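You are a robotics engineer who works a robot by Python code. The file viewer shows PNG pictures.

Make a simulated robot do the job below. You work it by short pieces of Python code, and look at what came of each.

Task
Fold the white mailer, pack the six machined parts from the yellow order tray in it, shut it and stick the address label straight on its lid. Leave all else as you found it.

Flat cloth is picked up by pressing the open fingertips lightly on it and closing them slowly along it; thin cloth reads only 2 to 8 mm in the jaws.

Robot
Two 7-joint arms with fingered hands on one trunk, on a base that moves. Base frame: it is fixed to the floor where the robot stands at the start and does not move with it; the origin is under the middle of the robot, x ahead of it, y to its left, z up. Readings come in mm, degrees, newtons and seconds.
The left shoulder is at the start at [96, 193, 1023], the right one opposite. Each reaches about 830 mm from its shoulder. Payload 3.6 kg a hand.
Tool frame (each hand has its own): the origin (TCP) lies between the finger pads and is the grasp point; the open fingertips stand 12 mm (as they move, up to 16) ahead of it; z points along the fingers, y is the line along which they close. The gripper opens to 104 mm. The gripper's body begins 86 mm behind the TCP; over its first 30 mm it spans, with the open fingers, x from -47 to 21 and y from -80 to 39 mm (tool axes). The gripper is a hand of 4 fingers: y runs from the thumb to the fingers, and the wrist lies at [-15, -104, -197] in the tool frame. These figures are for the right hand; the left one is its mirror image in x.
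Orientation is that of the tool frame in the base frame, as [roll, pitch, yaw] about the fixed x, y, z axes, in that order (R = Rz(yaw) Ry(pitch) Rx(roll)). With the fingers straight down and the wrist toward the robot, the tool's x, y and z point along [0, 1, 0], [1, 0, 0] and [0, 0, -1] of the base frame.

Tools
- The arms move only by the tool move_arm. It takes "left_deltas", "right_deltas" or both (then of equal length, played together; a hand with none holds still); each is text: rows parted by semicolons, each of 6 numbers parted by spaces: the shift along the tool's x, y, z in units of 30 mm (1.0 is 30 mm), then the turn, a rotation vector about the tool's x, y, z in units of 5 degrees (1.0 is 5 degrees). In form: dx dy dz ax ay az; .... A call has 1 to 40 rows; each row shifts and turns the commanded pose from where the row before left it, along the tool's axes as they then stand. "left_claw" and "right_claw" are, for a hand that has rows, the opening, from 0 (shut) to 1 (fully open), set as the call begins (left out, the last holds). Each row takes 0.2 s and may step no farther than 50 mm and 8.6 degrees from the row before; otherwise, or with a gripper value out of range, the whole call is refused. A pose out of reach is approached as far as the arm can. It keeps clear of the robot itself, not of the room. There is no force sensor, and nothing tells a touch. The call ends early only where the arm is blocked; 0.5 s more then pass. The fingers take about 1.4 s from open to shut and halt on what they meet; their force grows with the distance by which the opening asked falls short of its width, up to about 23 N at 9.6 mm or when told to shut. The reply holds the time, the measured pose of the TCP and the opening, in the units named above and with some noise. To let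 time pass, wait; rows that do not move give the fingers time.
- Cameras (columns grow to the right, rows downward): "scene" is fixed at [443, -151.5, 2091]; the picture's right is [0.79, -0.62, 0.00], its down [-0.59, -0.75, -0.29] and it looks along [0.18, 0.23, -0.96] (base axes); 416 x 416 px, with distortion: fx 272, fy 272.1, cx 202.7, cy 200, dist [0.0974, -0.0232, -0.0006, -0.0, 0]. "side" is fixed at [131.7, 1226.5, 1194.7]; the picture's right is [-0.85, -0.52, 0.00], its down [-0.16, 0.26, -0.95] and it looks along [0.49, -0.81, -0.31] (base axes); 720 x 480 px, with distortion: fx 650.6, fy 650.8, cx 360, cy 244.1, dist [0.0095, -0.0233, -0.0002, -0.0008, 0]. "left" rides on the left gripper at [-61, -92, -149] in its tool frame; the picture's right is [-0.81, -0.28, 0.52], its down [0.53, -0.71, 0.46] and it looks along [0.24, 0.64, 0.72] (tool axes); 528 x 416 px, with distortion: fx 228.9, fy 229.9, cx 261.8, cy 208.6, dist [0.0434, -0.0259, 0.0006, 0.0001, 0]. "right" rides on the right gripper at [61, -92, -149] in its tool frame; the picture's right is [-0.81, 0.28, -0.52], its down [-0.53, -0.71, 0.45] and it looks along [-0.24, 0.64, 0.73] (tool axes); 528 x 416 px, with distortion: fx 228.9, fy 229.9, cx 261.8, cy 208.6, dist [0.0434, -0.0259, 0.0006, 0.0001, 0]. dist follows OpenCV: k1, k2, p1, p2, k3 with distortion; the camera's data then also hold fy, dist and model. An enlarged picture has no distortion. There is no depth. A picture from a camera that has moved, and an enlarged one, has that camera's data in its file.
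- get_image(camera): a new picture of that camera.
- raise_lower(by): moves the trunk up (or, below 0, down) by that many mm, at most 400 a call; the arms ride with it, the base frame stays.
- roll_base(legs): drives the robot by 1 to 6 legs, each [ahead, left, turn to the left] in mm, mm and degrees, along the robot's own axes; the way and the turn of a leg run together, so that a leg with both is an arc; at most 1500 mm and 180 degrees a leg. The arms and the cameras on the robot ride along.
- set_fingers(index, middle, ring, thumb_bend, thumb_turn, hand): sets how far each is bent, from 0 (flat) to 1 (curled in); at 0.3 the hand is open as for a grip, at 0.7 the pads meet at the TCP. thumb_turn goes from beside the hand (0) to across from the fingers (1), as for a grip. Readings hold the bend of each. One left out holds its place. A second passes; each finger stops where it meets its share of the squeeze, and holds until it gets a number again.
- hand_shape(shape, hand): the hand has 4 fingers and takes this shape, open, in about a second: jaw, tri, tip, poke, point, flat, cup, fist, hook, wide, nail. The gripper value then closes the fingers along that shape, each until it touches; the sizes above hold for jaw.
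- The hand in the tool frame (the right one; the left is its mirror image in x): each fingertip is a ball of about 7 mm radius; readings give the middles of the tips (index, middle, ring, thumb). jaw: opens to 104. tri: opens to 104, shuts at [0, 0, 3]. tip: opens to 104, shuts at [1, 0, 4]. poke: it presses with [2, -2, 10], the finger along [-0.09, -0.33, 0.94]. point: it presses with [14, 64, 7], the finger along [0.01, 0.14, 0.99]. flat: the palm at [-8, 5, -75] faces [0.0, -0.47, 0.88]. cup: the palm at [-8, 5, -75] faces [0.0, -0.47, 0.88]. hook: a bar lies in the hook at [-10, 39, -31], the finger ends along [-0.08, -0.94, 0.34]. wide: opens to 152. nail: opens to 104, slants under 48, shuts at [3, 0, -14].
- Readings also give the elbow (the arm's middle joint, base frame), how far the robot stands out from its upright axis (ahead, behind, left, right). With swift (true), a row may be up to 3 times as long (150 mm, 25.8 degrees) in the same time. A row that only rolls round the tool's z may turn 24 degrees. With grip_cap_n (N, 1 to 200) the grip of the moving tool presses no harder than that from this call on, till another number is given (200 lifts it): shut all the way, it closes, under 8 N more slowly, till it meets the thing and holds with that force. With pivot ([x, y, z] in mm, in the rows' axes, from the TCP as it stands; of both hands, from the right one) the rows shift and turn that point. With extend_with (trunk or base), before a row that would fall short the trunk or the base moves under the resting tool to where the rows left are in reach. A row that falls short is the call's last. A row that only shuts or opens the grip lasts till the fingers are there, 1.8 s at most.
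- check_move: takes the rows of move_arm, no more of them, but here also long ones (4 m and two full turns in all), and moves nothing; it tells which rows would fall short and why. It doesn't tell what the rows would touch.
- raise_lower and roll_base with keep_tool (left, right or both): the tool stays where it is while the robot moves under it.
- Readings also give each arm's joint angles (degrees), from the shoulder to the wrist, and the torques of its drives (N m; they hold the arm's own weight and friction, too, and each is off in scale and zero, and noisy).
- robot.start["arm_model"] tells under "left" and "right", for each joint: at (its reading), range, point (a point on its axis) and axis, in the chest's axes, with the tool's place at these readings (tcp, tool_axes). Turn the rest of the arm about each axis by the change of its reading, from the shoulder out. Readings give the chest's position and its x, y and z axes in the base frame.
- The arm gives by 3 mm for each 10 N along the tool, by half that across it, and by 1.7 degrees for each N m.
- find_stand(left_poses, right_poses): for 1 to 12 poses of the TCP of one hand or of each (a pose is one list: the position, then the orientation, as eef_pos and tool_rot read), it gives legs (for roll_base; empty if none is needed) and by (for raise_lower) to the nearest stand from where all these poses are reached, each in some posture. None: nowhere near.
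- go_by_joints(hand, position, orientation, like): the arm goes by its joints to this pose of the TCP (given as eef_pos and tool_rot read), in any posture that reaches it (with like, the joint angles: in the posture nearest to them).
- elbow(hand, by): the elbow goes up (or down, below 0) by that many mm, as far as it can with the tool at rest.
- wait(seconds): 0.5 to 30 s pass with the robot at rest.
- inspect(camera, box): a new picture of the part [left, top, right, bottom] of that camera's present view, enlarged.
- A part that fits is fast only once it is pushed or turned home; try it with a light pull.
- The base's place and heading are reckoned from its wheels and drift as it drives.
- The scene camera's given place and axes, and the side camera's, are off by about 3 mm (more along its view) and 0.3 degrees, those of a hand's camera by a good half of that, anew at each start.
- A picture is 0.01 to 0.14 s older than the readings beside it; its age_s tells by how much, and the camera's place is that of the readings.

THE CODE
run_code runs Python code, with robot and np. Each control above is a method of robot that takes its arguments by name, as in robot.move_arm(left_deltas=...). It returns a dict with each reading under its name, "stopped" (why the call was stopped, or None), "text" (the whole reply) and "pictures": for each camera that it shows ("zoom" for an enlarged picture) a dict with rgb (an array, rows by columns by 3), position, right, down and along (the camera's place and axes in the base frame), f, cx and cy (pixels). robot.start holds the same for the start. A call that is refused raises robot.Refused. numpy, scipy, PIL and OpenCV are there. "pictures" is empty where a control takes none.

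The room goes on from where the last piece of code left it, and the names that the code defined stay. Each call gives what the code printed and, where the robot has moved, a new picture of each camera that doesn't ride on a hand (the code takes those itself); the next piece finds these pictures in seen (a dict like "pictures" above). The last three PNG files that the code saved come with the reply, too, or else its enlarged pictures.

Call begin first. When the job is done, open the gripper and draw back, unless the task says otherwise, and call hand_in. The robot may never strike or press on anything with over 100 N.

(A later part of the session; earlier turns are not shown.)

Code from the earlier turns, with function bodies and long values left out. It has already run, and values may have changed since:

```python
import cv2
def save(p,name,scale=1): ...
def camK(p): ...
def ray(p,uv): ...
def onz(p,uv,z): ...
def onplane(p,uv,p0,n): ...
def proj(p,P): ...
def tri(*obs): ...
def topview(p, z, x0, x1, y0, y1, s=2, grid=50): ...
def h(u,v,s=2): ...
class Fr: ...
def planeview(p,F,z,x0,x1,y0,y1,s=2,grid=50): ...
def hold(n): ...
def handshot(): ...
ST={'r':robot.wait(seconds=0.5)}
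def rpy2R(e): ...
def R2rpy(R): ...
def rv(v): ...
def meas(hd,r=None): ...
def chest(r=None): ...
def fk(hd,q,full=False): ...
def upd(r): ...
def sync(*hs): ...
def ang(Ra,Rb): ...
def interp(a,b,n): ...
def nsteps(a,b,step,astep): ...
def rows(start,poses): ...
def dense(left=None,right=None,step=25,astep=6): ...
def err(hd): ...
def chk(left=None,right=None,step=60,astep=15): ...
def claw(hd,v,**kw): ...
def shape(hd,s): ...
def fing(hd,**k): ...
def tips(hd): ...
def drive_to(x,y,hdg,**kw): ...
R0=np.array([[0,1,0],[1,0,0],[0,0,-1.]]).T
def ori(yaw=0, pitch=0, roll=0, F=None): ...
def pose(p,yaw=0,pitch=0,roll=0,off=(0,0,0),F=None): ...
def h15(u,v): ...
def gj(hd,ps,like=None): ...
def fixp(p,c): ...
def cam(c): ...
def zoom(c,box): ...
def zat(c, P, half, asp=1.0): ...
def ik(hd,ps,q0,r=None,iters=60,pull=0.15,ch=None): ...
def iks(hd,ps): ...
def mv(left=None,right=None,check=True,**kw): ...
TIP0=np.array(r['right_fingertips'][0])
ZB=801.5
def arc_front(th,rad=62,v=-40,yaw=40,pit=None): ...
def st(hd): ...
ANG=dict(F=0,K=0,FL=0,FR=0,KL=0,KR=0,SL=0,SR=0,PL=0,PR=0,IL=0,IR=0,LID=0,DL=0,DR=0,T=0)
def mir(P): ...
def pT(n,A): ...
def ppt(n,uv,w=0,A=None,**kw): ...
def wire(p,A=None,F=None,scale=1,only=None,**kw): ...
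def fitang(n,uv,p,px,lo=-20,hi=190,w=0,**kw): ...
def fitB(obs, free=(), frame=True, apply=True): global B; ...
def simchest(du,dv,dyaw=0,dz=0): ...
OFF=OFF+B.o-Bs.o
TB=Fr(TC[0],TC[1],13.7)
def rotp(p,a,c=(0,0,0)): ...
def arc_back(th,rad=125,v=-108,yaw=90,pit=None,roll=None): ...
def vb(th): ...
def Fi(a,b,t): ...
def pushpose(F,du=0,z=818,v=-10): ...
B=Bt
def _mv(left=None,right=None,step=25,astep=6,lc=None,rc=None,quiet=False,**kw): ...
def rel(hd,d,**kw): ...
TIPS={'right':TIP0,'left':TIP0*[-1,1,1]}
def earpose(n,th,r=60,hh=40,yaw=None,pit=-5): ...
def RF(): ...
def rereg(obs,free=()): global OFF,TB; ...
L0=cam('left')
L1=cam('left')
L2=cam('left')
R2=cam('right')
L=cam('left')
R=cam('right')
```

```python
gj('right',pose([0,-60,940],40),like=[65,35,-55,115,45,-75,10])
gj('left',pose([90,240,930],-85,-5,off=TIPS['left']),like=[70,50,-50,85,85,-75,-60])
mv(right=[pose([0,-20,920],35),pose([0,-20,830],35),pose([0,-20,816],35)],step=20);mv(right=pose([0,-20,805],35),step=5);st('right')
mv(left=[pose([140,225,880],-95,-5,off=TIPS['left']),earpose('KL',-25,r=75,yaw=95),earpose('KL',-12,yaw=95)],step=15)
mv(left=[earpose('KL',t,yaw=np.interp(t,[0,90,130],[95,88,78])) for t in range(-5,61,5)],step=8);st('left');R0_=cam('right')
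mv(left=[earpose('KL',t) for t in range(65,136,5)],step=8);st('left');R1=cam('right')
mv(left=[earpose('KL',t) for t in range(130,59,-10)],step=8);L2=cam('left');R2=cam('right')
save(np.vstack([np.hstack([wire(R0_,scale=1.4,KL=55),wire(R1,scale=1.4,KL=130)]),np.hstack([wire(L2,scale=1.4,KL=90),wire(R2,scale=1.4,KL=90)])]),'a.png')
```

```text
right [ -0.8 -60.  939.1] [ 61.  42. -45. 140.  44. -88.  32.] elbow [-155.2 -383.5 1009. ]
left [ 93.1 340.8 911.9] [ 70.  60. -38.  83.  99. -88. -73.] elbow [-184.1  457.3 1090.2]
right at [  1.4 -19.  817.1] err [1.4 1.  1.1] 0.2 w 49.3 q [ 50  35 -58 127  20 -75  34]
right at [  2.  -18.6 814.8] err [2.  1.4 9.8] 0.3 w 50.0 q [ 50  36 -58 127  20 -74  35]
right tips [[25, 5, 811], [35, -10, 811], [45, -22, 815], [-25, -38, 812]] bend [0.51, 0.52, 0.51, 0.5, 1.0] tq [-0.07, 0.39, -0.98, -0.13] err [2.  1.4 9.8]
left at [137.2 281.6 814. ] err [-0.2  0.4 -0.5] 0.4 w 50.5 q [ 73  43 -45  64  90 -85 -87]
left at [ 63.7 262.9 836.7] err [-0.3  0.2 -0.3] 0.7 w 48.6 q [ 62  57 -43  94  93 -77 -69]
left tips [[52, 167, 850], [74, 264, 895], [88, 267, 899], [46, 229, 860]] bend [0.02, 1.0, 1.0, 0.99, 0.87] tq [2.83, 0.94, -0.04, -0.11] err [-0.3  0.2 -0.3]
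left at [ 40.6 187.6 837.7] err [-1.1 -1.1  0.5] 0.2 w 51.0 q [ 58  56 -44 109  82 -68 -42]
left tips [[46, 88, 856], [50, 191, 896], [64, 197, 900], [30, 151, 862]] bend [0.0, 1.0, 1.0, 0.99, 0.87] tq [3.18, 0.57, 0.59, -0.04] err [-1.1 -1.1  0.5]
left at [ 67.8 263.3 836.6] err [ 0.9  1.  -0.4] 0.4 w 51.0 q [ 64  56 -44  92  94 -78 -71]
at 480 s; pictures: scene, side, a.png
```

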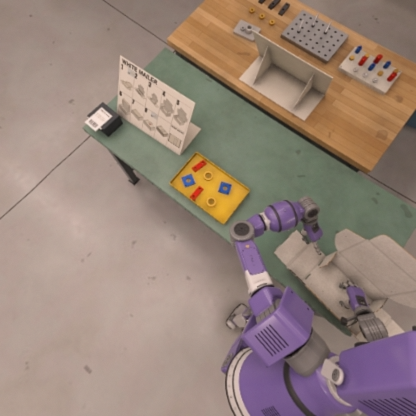

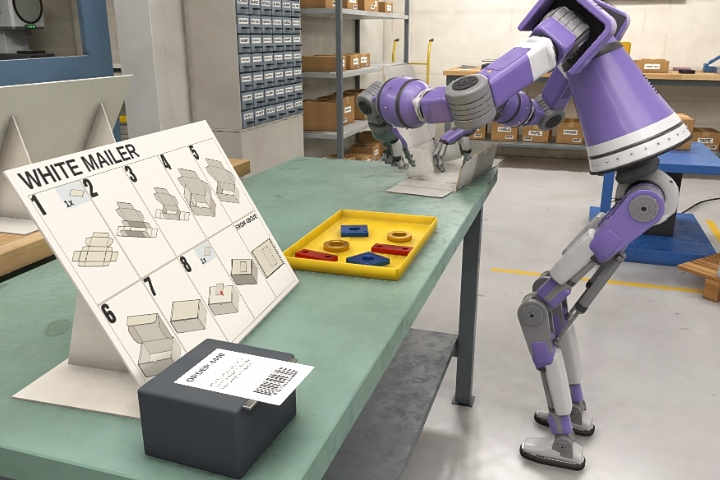

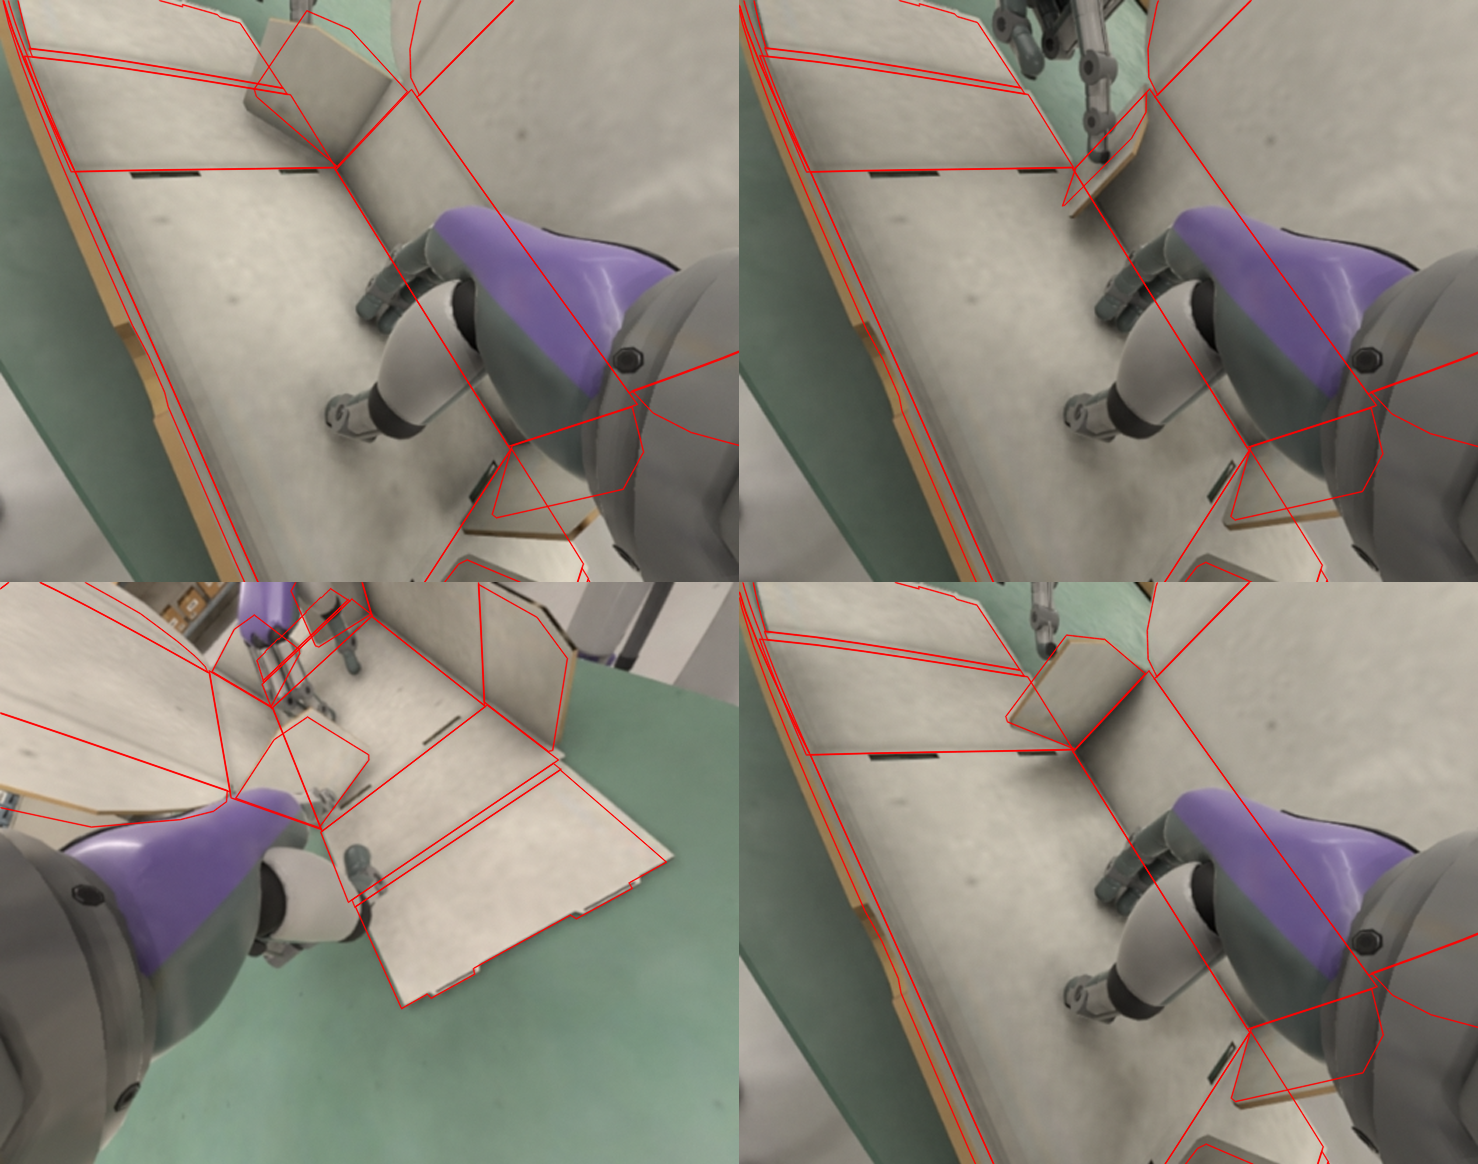

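```python
ANG['KL']=91;ANG['F']=79
def fy(t): return np.interp(t,[0,90,130],[75,88,98])
mv(left=[pose([40,240,900],-88,-5,off=TIPS['left']),pose([-110,250,890],-80,-5,off=TIPS['left']),earpose('FL',-28,r=68,yaw=75),earpose('FL',-12,yaw=75)],step=15)
mv(left=[earpose('FL',t,yaw=fy(t)) for t in range(-5,61,5)],step=8);st('left');R0_=cam('right')
mv(left=[earpose('FL',t,yaw=fy(t)) for t in range(65,136,5)],step=8);st('left');R1=cam('right')
mv(left=[earpose('FL',t,yaw=fy(t)) for t in range(130,59,-10)],step=8);L2=cam('left');R2=cam('right')
save(np.vstack([np.hstack([wire(R0_,scale=1.4,FL=55),wire(R1,scale=1.4,FL=130)]),np.hstack([wire(L2,scale=1.4,FL=90),wire(R2,scale=1.4,FL=90)])]),'a.png')
```

```text
left at [-125.7  281.9  818.8] err [ 0.7 -0.3  0. ] 0.1 w 51.1 q [ 28  98 -48 130  98 -27 -57]
left at [-43.6 263.  832.4] err [ 0.8 -1.   0.7] 0.5 w 49.3 q [ 40  77 -38 118  95 -56 -59]
left tips [[-40, 167, 846], [-34, 266, 891], [-20, 270, 895], [-58, 227, 856]] bend [0.02, 1.0, 1.0, 0.99, 0.87] tq [2.32, 0.55, 0.57, -0.01] err [ 0.8 -1.   0.7]
left at [-18.5 187.6 832. ] err [0.2 0.2 0.1] 0.4 w 50.6 q [ 53  58 -43 115  87 -74 -58]
left tips [[-41, 92, 847], [-8, 188, 891], [7, 189, 895], [-41, 157, 856]] bend [0.0, 1.0, 1.0, 0.99, 0.87] tq [3.44, 0.74, 0.34, 0.0] err [0.2 0.2 0.1]
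left at [-43.5 264.1 831.3] err [ 0.9  0.1 -0.4] 0.2 w 50.6 q [ 40  77 -38 118  95 -56 -59]
at 496 s; pictures: scene, side, a.png
```

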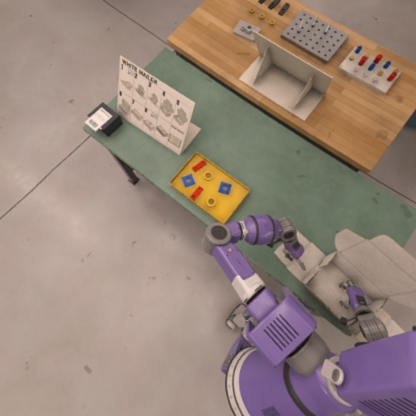

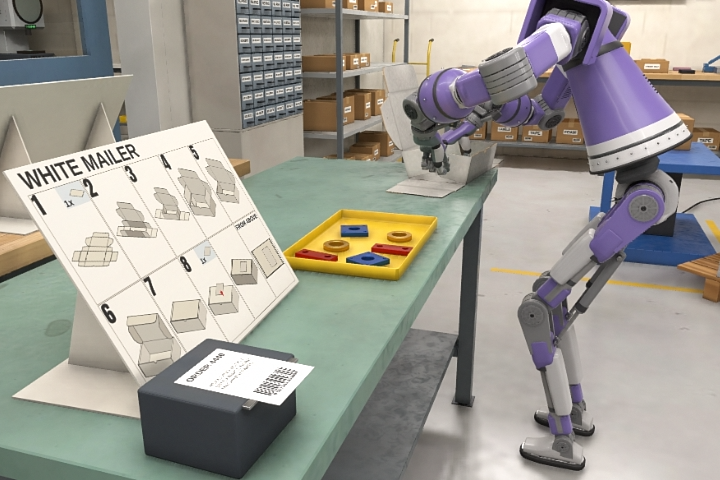

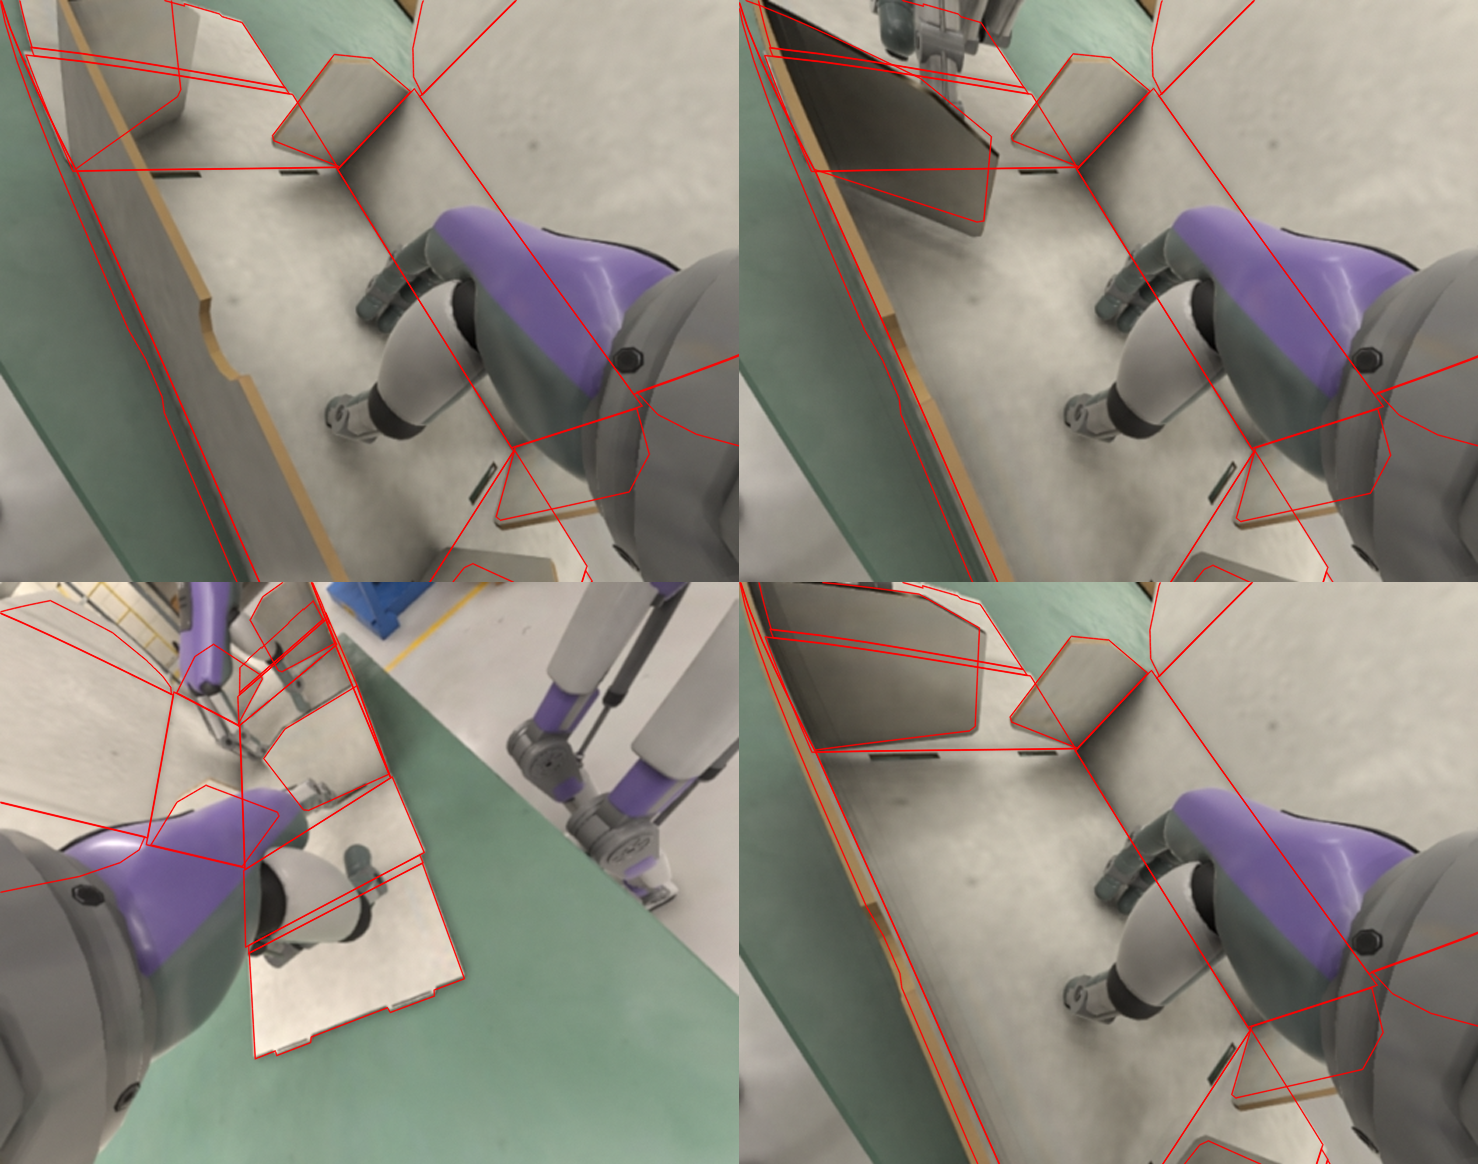

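```python
ANG['FL']=91
mv(left=[pose([-40,230,900],-85,-5,off=TIPS['left']),pose([-10,300,900],-75,4)])
shape('left','jaw');shape('left','nail');claw('left',0.45);fing('left',index=0.0);upd(robot.wait(seconds=0.7))
THL=np.array(ST['r']['left_fingertips'][3]);print(ST['r']['left_fingertips'],ST['r']['left_bend'])
mv(left=[pose([0,312,850],-75,4,off=THL),pose([0,312,815],-75,4,off=THL)])
mv(left=pose([0,312,807],-75,4,off=THL),step=4);st('left')
ims=[]
for v in [305,301,298,295]:
    r=mv(left=pose([0,v,807.5],-75,4,off=THL),quiet=True)
    print(v,B.l(tips('left'))[3],err('left')[0]@B.R,r['left_bend'],r['left_joint torques'])
    ims.append(cv2.resize(zoom('left',[218,190,398,340])['rgb'],(480,400)))
save(np.vstack([np.hstack(ims[:2]),np.hstack(ims[2:])]),'a.png')
```

```text
left at [-10.4 299.7 899.9] err [-0.4 -0.3 -0.1] 0.3 w 50.6 q [ 40  87 -32 112 120 -53 -69]
left width 46.6 [0.6, 0.93, 0.95, 0.39, 1.0]
[0.47, 0.93, 0.95, 0.39, 1.0] [[-7.8, 42.3, -10.1], [9.2, -4.7, -47.6], [25.9, -6.8, -55.0], [-1.2, -30.3, -14.8]]
[[-9.6, 57.2, -10.4], [9.2, -4.7, -47.6], [25.9, -6.8, -55.0], [-1.2, -30.3, -14.8]] [0.35, 0.93, 0.95, 0.39, 1.0]
left at [  8.4 281.9 800.8] err [-0.9 -0.2 -1.5] 0.3 w 92.5 q [ 40  70 -37 101 106 -53 -71]
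left at [  9.  282.2 795.7] err [-0.3  0.1  1.4] 0.2 w 97.9 q [ 40  70 -37 100 106 -53 -71]
left tips [[19, 203, 817], [16, 292, 843], [31, 299, 850], [0, 312, 808]] bend [0.15, 0.93, 0.95, 0.39, 1.0] tq [2.25, 0.31, 0.36, -0.08] err [-0.3  0.1  1.4]
305 [  1.6 308.  808.3] [0.5 1.9 0.4] [0.12, 0.93, 0.95, 0.39, 1.0] [6.49, 8.78, 5.54, 2.64, 0.47, 0.25, -0.02]
301 [  0.6 302.9 807.2] [-0.5  0.7 -0.7] [0.09, 0.93, 0.95, 0.39, 1.0] [6.8, 8.3, 5.46, 2.5, 0.59, 0.15, -0.05]
298 [  0.6 300.7 807.3] [-0.2  1.8  0.8] [0.05, 0.93, 0.95, 0.38, 1.0] [7.24, 7.57, 5.87, 3.21, 1.04, 0.12, 0.01]
295 [  0.4 300.7 807.1] [0.6 3.  0.4] [0.0, 0.93, 0.95, 0.38, 1.0] [6.64, 6.16, 4.68, 4.21, 1.33, 0.35, 0.08]
at 510 s; pictures: scene, side, a.png
```

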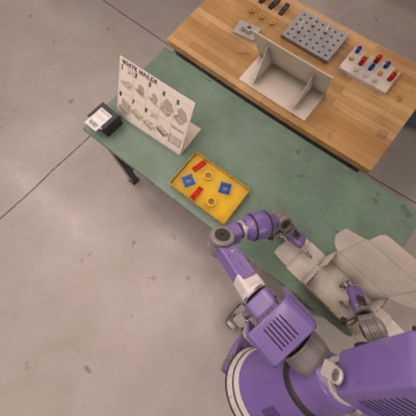

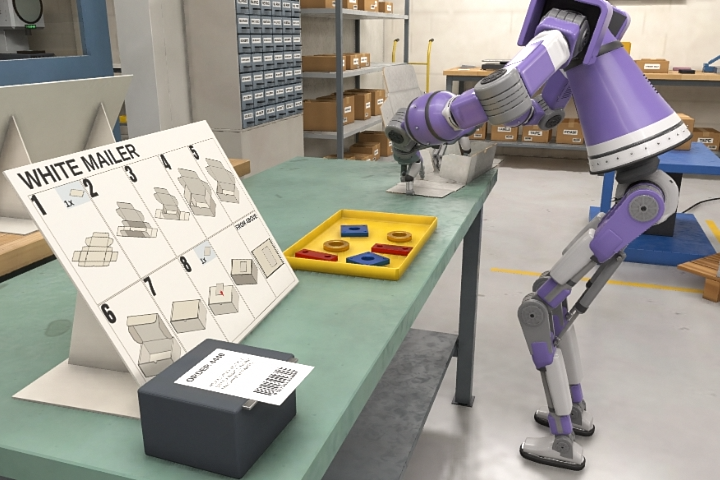

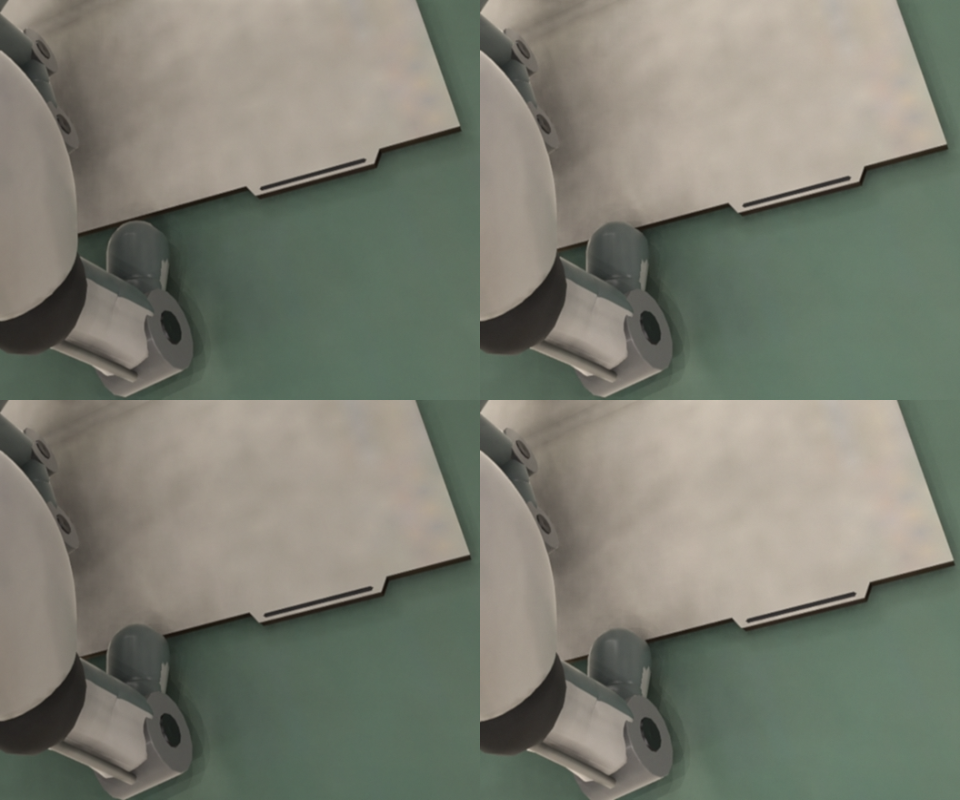

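```python
def nailpath(sg,hh,pit,pre=5,TH=None):
    s=195+np.sqrt(100**2-hh**2);a=np.radians(45-(pit-4))
    return pose([0,sg*(s+8*np.cos(a)-pre),ZB+hh+8*np.sin(a)],-sg*75,pit,off=THL if sg>0 else THL*[-1,1,1])
ims=[]
for seq in [[(4,4),(8,4),(12,6),(16,10)],[(20,15),(25,22),(30,28)],[(36,35),(42,42),(48,48)]]:
    mv(left=[nailpath(1,a,b) for a,b in seq],step=4,astep=4);st('left')
    ims.append(cv2.resize(zoom('left',[168,130,468,380])['rgb'],(480,400)))
save(np.hstack(ims),'a.png');save(zat('side',[0,220,840],40,1.5),'b.png',1.3)
```

```text
left at [  9.  266.4 812.9] err [-0.6  2.5 -0.3] 0.4 w 115.5 q [ 38  71 -36 101 113 -51 -76]
left tips [[22, 176, 854], [14, 281, 859], [30, 288, 866], [-1, 300, 821]] bend [0.0, 0.93, 0.95, 0.38, 1.0] tq [4.28, 1.65, 0.16, 0.1] err [-0.6  2.5 -0.3]
left at [  9.1 264.8 835.1] err [-0.8  4.2 -0.4] 0.6 w 115.1 q [ 28  68 -25  93 136 -58 -98]
left tips [[18, 191, 902], [11, 292, 875], [26, 302, 881], [-1, 299, 833]] bend [0.0, 0.93, 0.95, 0.38, 1.0] tq [4.62, 1.71, -0.56, 0.1] err [-0.8  4.2 -0.4]
left at [  9.8 259.5 863.9] err [0.5 3.7 1.6] 0.7 w 113.4 q [  22   56  -10   84  145  -74 -105]
left tips [[11, 212, 951], [9, 299, 893], [23, 310, 896], [0, 290, 851]] bend [0.0, 0.93, 0.95, 0.39, 1.0] tq [4.34, 0.92, -0.35, -0.02] err [0.5 3.7 1.6]
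at 516 s; pictures: scene, side, a.png, b.png
```

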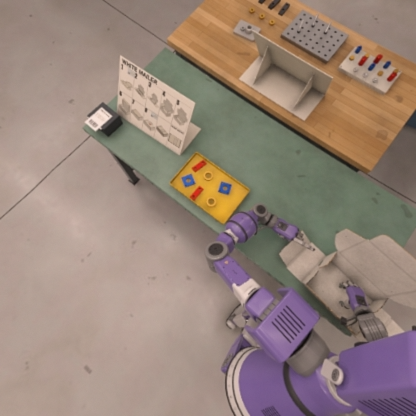

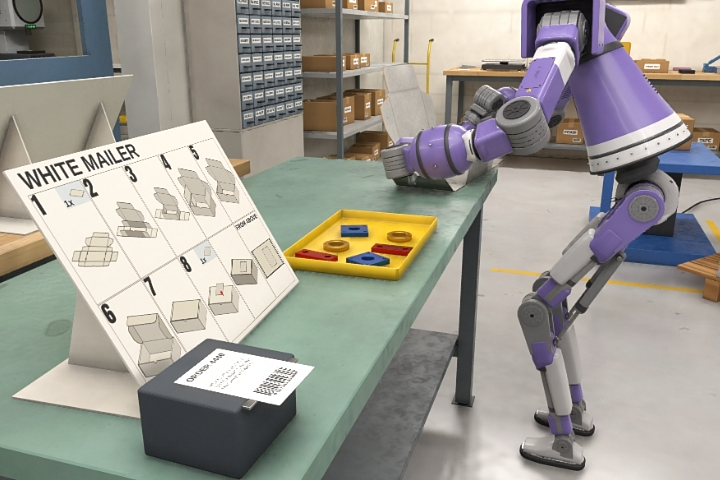

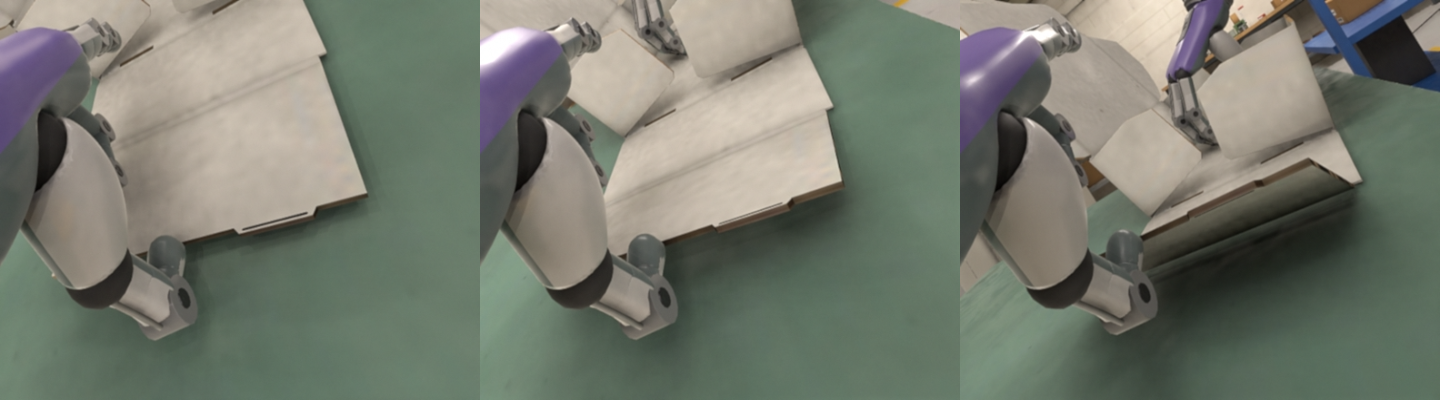

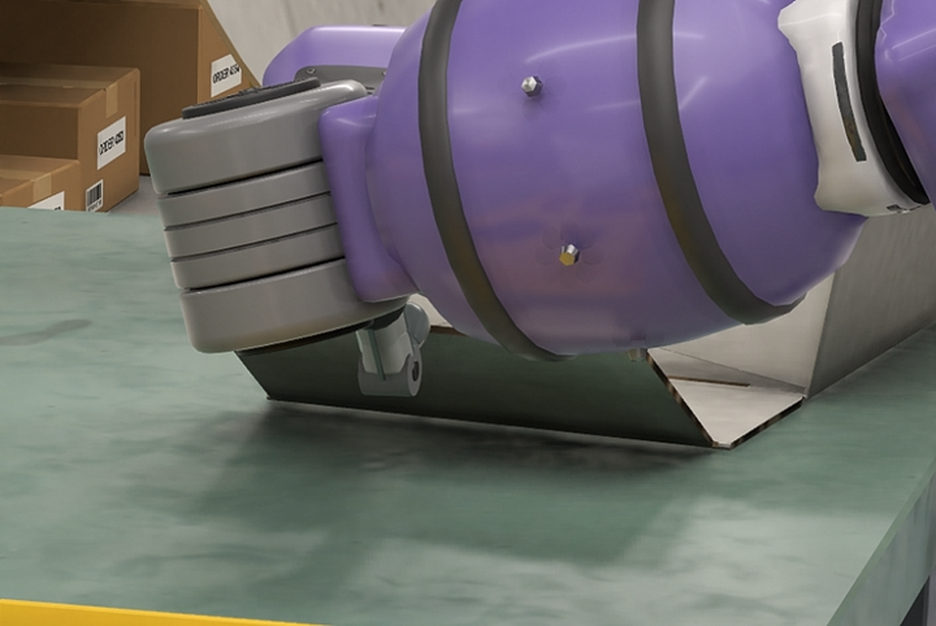

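```python
def thp(sg,s,hh,pit,yaw=75,u=0): return pose([u,sg*s,ZB+hh],-sg*yaw,pit,off=THL if sg>0 else THL*[-1,1,1])
ims=[]
for seq in [[(281,55,48),(271,63,48)],[(258,75,46),(246,88,42)],[(232,100,38),(218,111,32)]]:
    mv(left=[thp(1,*a) for a in seq],step=5,astep=4);st('left')
    ims.append(cv2.resize(zoom('left',[168,130,468,380])['rgb'],(480,400)))
save(np.hstack(ims),'a.png');save(zat('side',[0,220,860],45,1.5),'b.png',1.3);R=cam('right');save(wire(R,scale=1.5,SL=35,PL=15,IL=15),'c.png')
```

```text
left at [  8.2 244.4 879.5] err [-1.   3.3  2.4] 0.7 w 112.6 q [  20   54   -6   89  142  -72 -100]
left tips [[10, 197, 967], [7, 284, 908], [21, 295, 912], [-1, 275, 867]] bend [0.0, 0.93, 0.95, 0.4, 1.0] tq [4.07, 0.57, -0.27, -0.07] err [-1.   3.3  2.4]
left at [  8.5 214.6 896.5] err [-1.  -0.4 -2.3] 0.2 w 113.3 q [ 19  58  -7 100 137 -62 -92]
left tips [[13, 159, 979], [8, 251, 929], [23, 262, 933], [-1, 247, 887]] bend [0.0, 0.93, 0.95, 0.39, 1.0] tq [4.02, 1.05, -0.23, 0.04] err [-1.  -0.4 -2.3]
left at [  9.4 185.3 915.2] err [-0.4 -0.6 -0.8] 0.4 w 113.3 q [ 25  66 -14 112 127 -51 -77]
left tips [[17, 116, 987], [11, 216, 953], [25, 226, 959], [0, 219, 912]] bend [0.0, 0.93, 0.95, 0.39, 1.0] tq [2.79, 0.94, 0.12, -0.08] err [-0.4 -0.6 -0.8]
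at 521 s; pictures: scene, side, a.png, b.png, c.png
```

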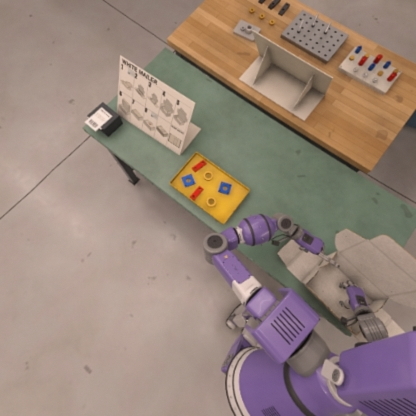

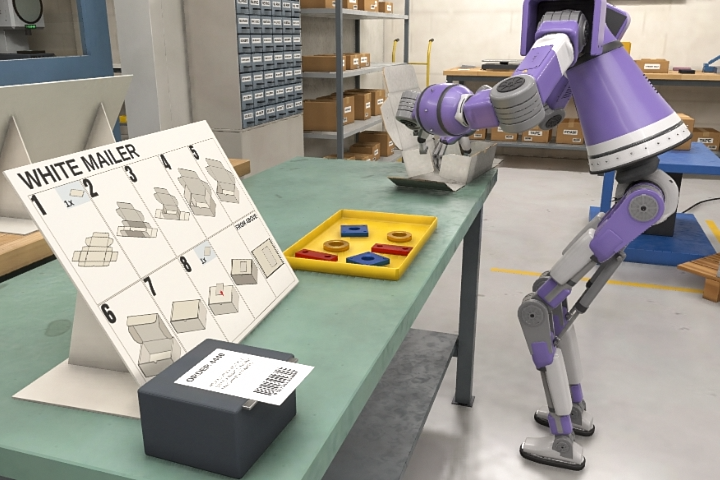

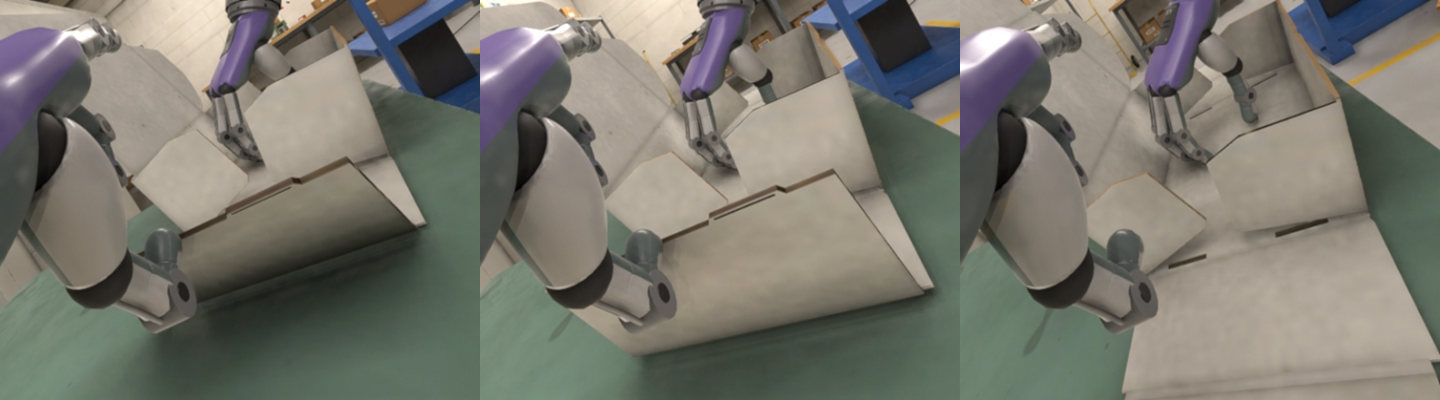

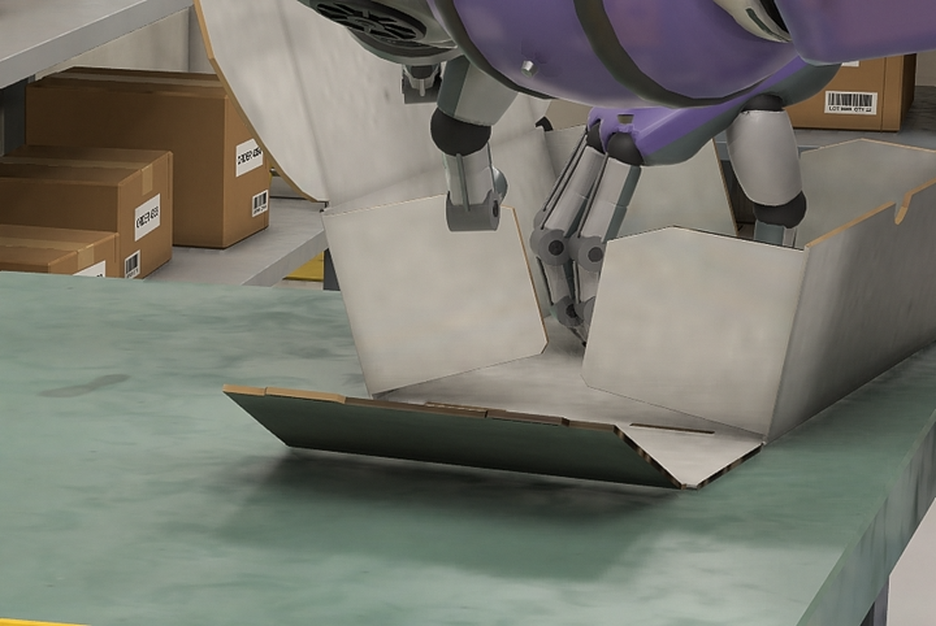

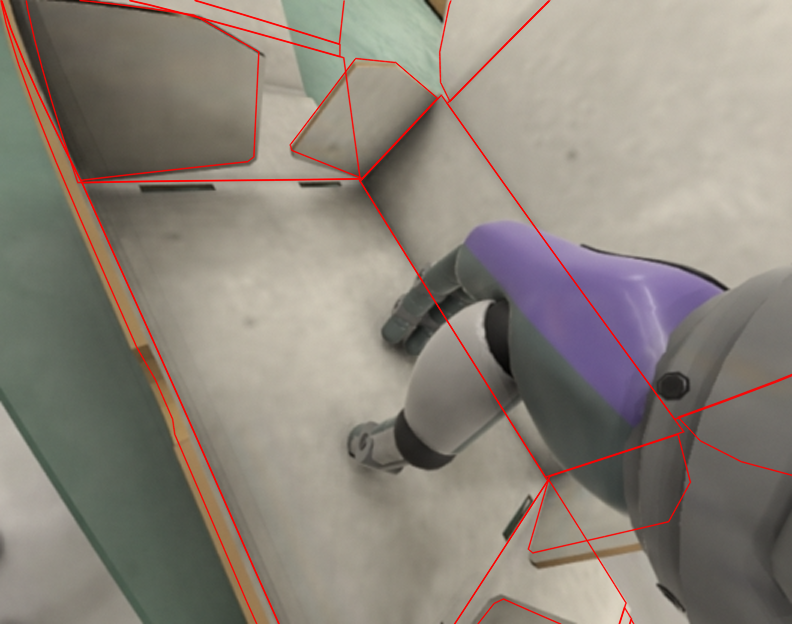

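```python
mv(left=[thp(1,260,125,15),pose([0,330,900],-75,0)],lc=1)
shape('left','jaw');shape('left','point');fing('left',index=0.0);upd(robot.wait(seconds=1.5));print(ST['r']['left_fingertips'])
def fp(sg,s,hh,pit,yaw=80,u=0,roll=0): return pose([u,sg*s,ZB+hh],-sg*yaw,pit,sg*roll,off=TIPS['left' if sg>0 else 'right'])
mv(left=[fp(1,310,70,0),fp(1,305,17,0),fp(1,268,16,0)],step=12);st('left')
ims=[]
for seq in [[(258,28,5),(245,45,10)],[(228,60,12),(205,72,12)],[(180,76,10),(160,73,5)]]:
    mv(left=[fp(1,*a) for a in seq],step=6,astep=4);st('left')
    ims.append(cv2.resize(zoom('left',[168,60,468,310])['rgb'],(480,400)))
save(np.hstack(ims),'a.png');R=cam('right');save(wire(R,scale=1.5,SL=70,PL=15,IL=15),'c.png')
```

```text
left at [ -0.  330.4 900.5] err [-0.   0.4  0.5] 0.3 w 99.0 q [ 32  82 -18 107 113 -62 -66]
[0.22, 1.0, 1.0, 0.99, 0.87] [[-8.2, 69.1, -2.1], [9.9, -6.1, -57.5], [24.6, -10.6, -61.4], [-18.0, 30.8, -25.7]]
[[-9.7, 65.6, -0.1], [9.9, -6.1, -57.5], [24.6, -10.6, -61.4], [-18.0, 30.8, -25.7]]
left at [ -6.4 366.4 791.7] err [-1.  -0.4  0.9] 0.1 w 43.1 q [ 32  70 -25  90 108 -66 -86]
left tips [[-3, 278, 808], [2, 374, 849], [16, 381, 853], [-19, 333, 817]] bend [0.09, 1.0, 1.0, 0.99, 0.87] tq [2.31, 0.64, 0.05, -0.02] err [-1.  -0.4  0.9]
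left at [ -3.7 337.7 802. ] err [ 0.5 -0.  -1.2] 0.4 w 45.7 q [ 29  68 -21  89 117 -66 -91]
left tips [[0, 251, 834], [3, 355, 858], [17, 362, 861], [-17, 309, 832]] bend [0.04, 1.0, 1.0, 0.99, 0.87] tq [2.05, 0.93, -0.14, -0.05] err [ 0.5 -0.  -1.2]
left at [ -4.3 297.2 828.3] err [-0.3  1.   1.3] 0.3 w 46.1 q [ 28  70 -21  98 118 -62 -85]
left tips [[0, 212, 866], [2, 317, 883], [16, 324, 886], [-18, 270, 860]] bend [0.04, 1.0, 1.0, 0.99, 0.87] tq [3.76, 0.94, -0.38, -0.06] err [-0.3  1.   1.3]
left at [ -5.9 255.6 840.6] err [-1.  -0.5  1.3] 1.1 w 58.0 q [ 34  70 -26 109 105 -60 -68]
left tips [[-1, 156, 885], [1, 269, 897], [15, 276, 901], [-19, 225, 869]] bend [0.0, 1.0, 1.0, 0.99, 0.87] tq [2.41, 0.34, 0.79, 0.15] err [-1.  -0.5  1.3]
at 540 s; pictures: scene, side, a.png, c.png
```

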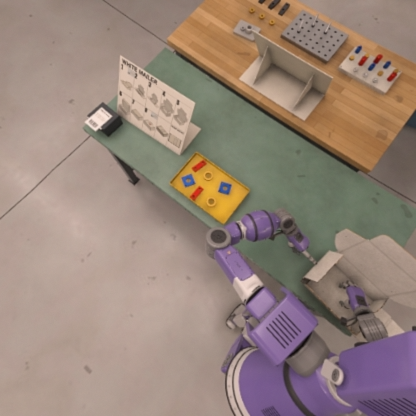

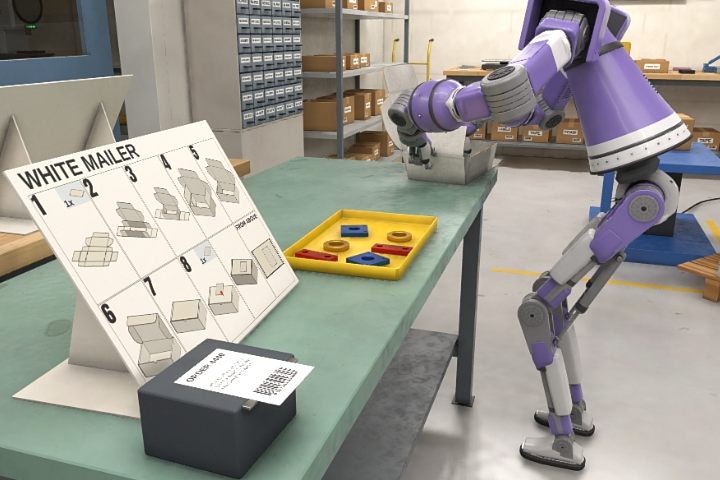

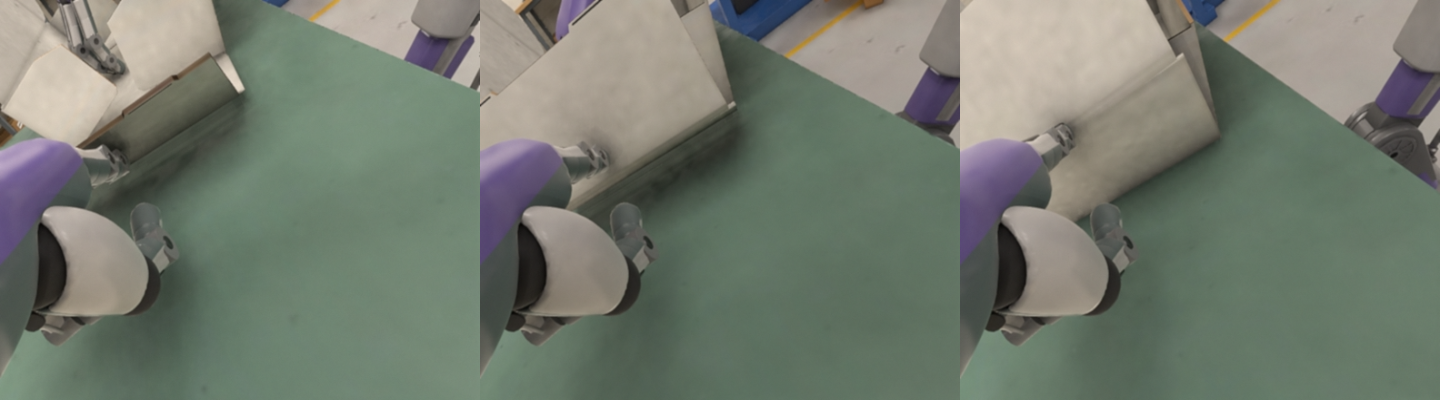

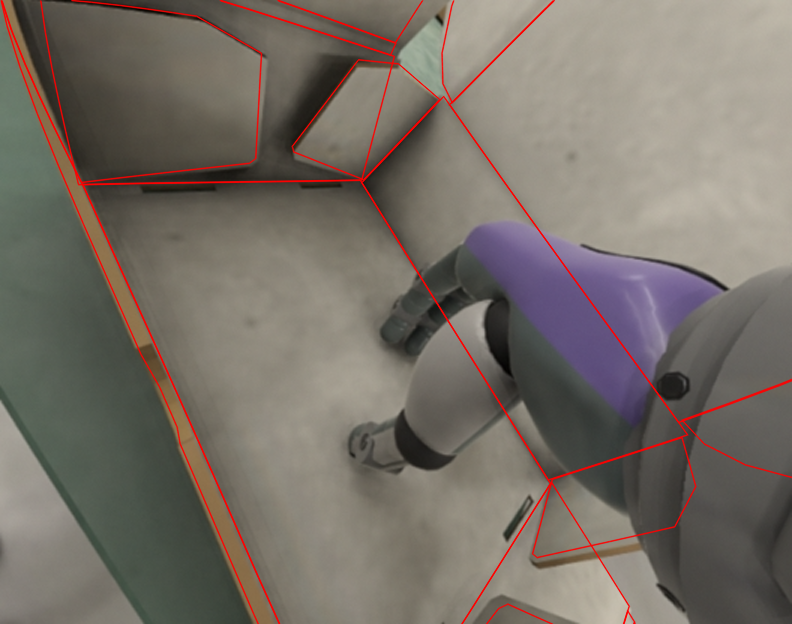

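```python
mv(left=[fp(1,166,60,0),fp(1,150,62,0),fp(1,136,62,0),fp(1,129,62,0)],step=5);st('left');st('right')
R1=cam('right');L1=cam('left')
mv(left=[fp(1,160,60,0),fp(1,200,60,0),fp(1,240,110,0)],step=10)
R2=cam('right');L2=cam('left')
save(np.vstack([np.hstack([wire(L1,scale=1.4,SL=92,PL=15,IL=15),wire(R1,scale=1.4,SL=92,PL=15,IL=15)]),np.hstack([wire(L2,scale=1.4,SL=62,PL=15,IL=15),wire(R2,scale=1.4,SL=62,PL=15,IL=15)])]),'a.png')
```

```text
left at [ -6.  229.4 839.4] err [-0.6  1.7  2.6] 2.0 w 63.9 q [ 39  66 -30 113  95 -62 -57]
left tips [[-1, 122, 886], [2, 239, 897], [16, 246, 900], [-19, 197, 866]] bend [0.0, 1.0, 1.0, 0.99, 0.87] tq [3.4, 0.37, 0.63, 0.13] err [-0.6  1.7  2.6]
right tips [[25, 4, 812], [35, -9, 811], [45, -21, 815], [-25, -37, 811]] bend [0.51, 0.51, 0.51, 0.51, 1.0] tq [0.55, 0.61, -0.94, 0.06] err [2.6 1.4 9.7]
left at [ -6.6 337.7 884.4] err [-1.3 -1.1 -0.4] 0.1 w 49.9 q [ 34  82 -22 105 114 -65 -74]
at 546 s; pictures: scene, side, a.png
```

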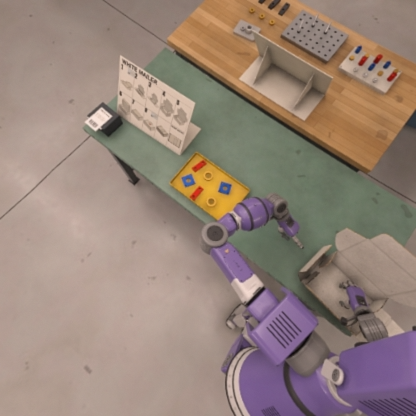

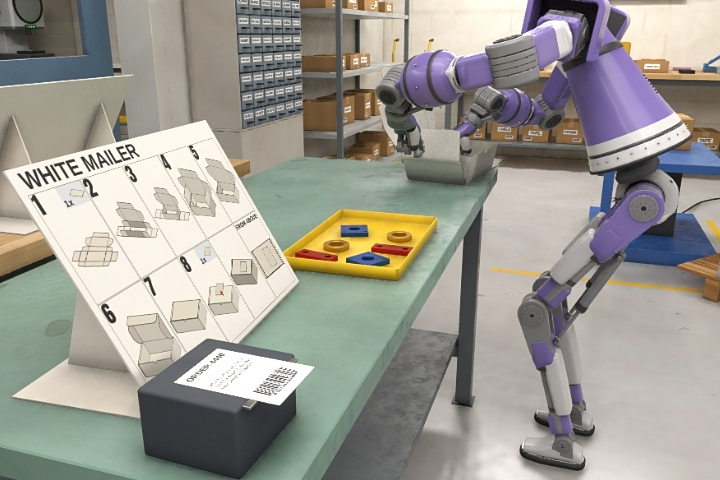

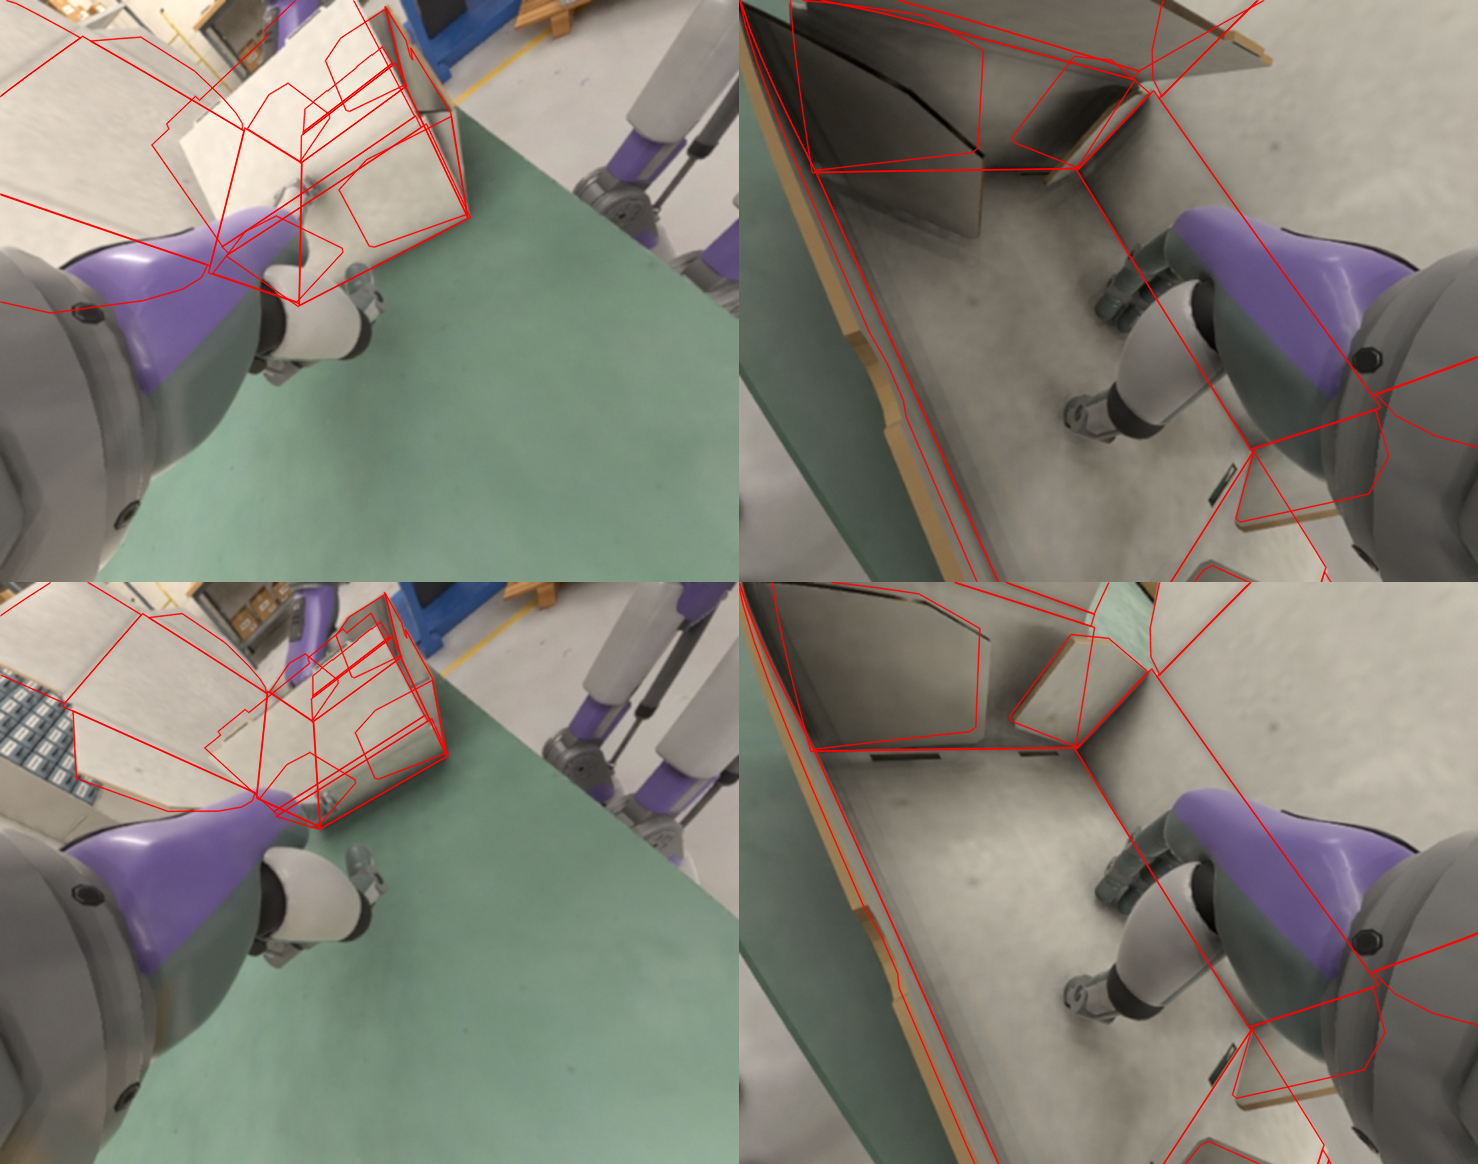

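```python
ANG.update(SL=65,PL=15,IL=15,FL=94,KL=92)
def fpose(hd,p,yaw,down,roll=0,F=None):
    # straight index: heading yaw, 'down' degrees below level, roll about the finger (roll>0: palm turns to the left)
    F=F or B;Rr=F.R@rv([0,0,yaw])@rv([0,down,0])@rv([roll,0,0])@rv([0,-35,0])@R0
    return (F.w(p)-Rr@TIPS[hd],Rr)
pa=[fpose('left',[150,240,910],-92,15,45),fpose('left',[140,100,905],-92,15,45)]
mv(left=pa,step=18)
mv(left=[fpose('left',[u,100,905],-92,15,45) for u in (125,110,100,92,86)],step=5);st('left');R1=cam('right')
mv(left=[fpose('left',[130,100,905],-92,15,45),fpose('left',[140,240,915],-92,15,45)],step=8);R2=cam('right');L2=cam('left')
save(np.hstack([wire(R1,scale=1.2,K=91),wire(R2,scale=1.2,K=85),wire(L2,scale=1.2,K=85)]),'a.png')
```

```text
left at [204.8 172.4 875.2] err [-1.5 -0.4 -1.4] 0.5 w 47.7 q [  64   35  -28   69  103  -74 -126]
left at [152.3 172.7 875. ] err [ 0.1 -0.  -1.6] 0.5 w 47.9 q [  53   42  -25   85  106  -69 -121]
left tips [[93, 101, 898], [129, 200, 922], [139, 203, 934], [112, 160, 886]] bend [0.02, 1.0, 1.0, 0.99, 0.87] tq [4.2, 1.06, -0.35, -0.02] err [ 0.1 -0.  -1.6]
left at [205.6 312.2 887.5] err [-0.7 -0.6  0.9] 0.3 w 50.8 q [  74   40  -24   43  106  -92 -144]
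at 559 s; pictures: scene, side, a.png
```

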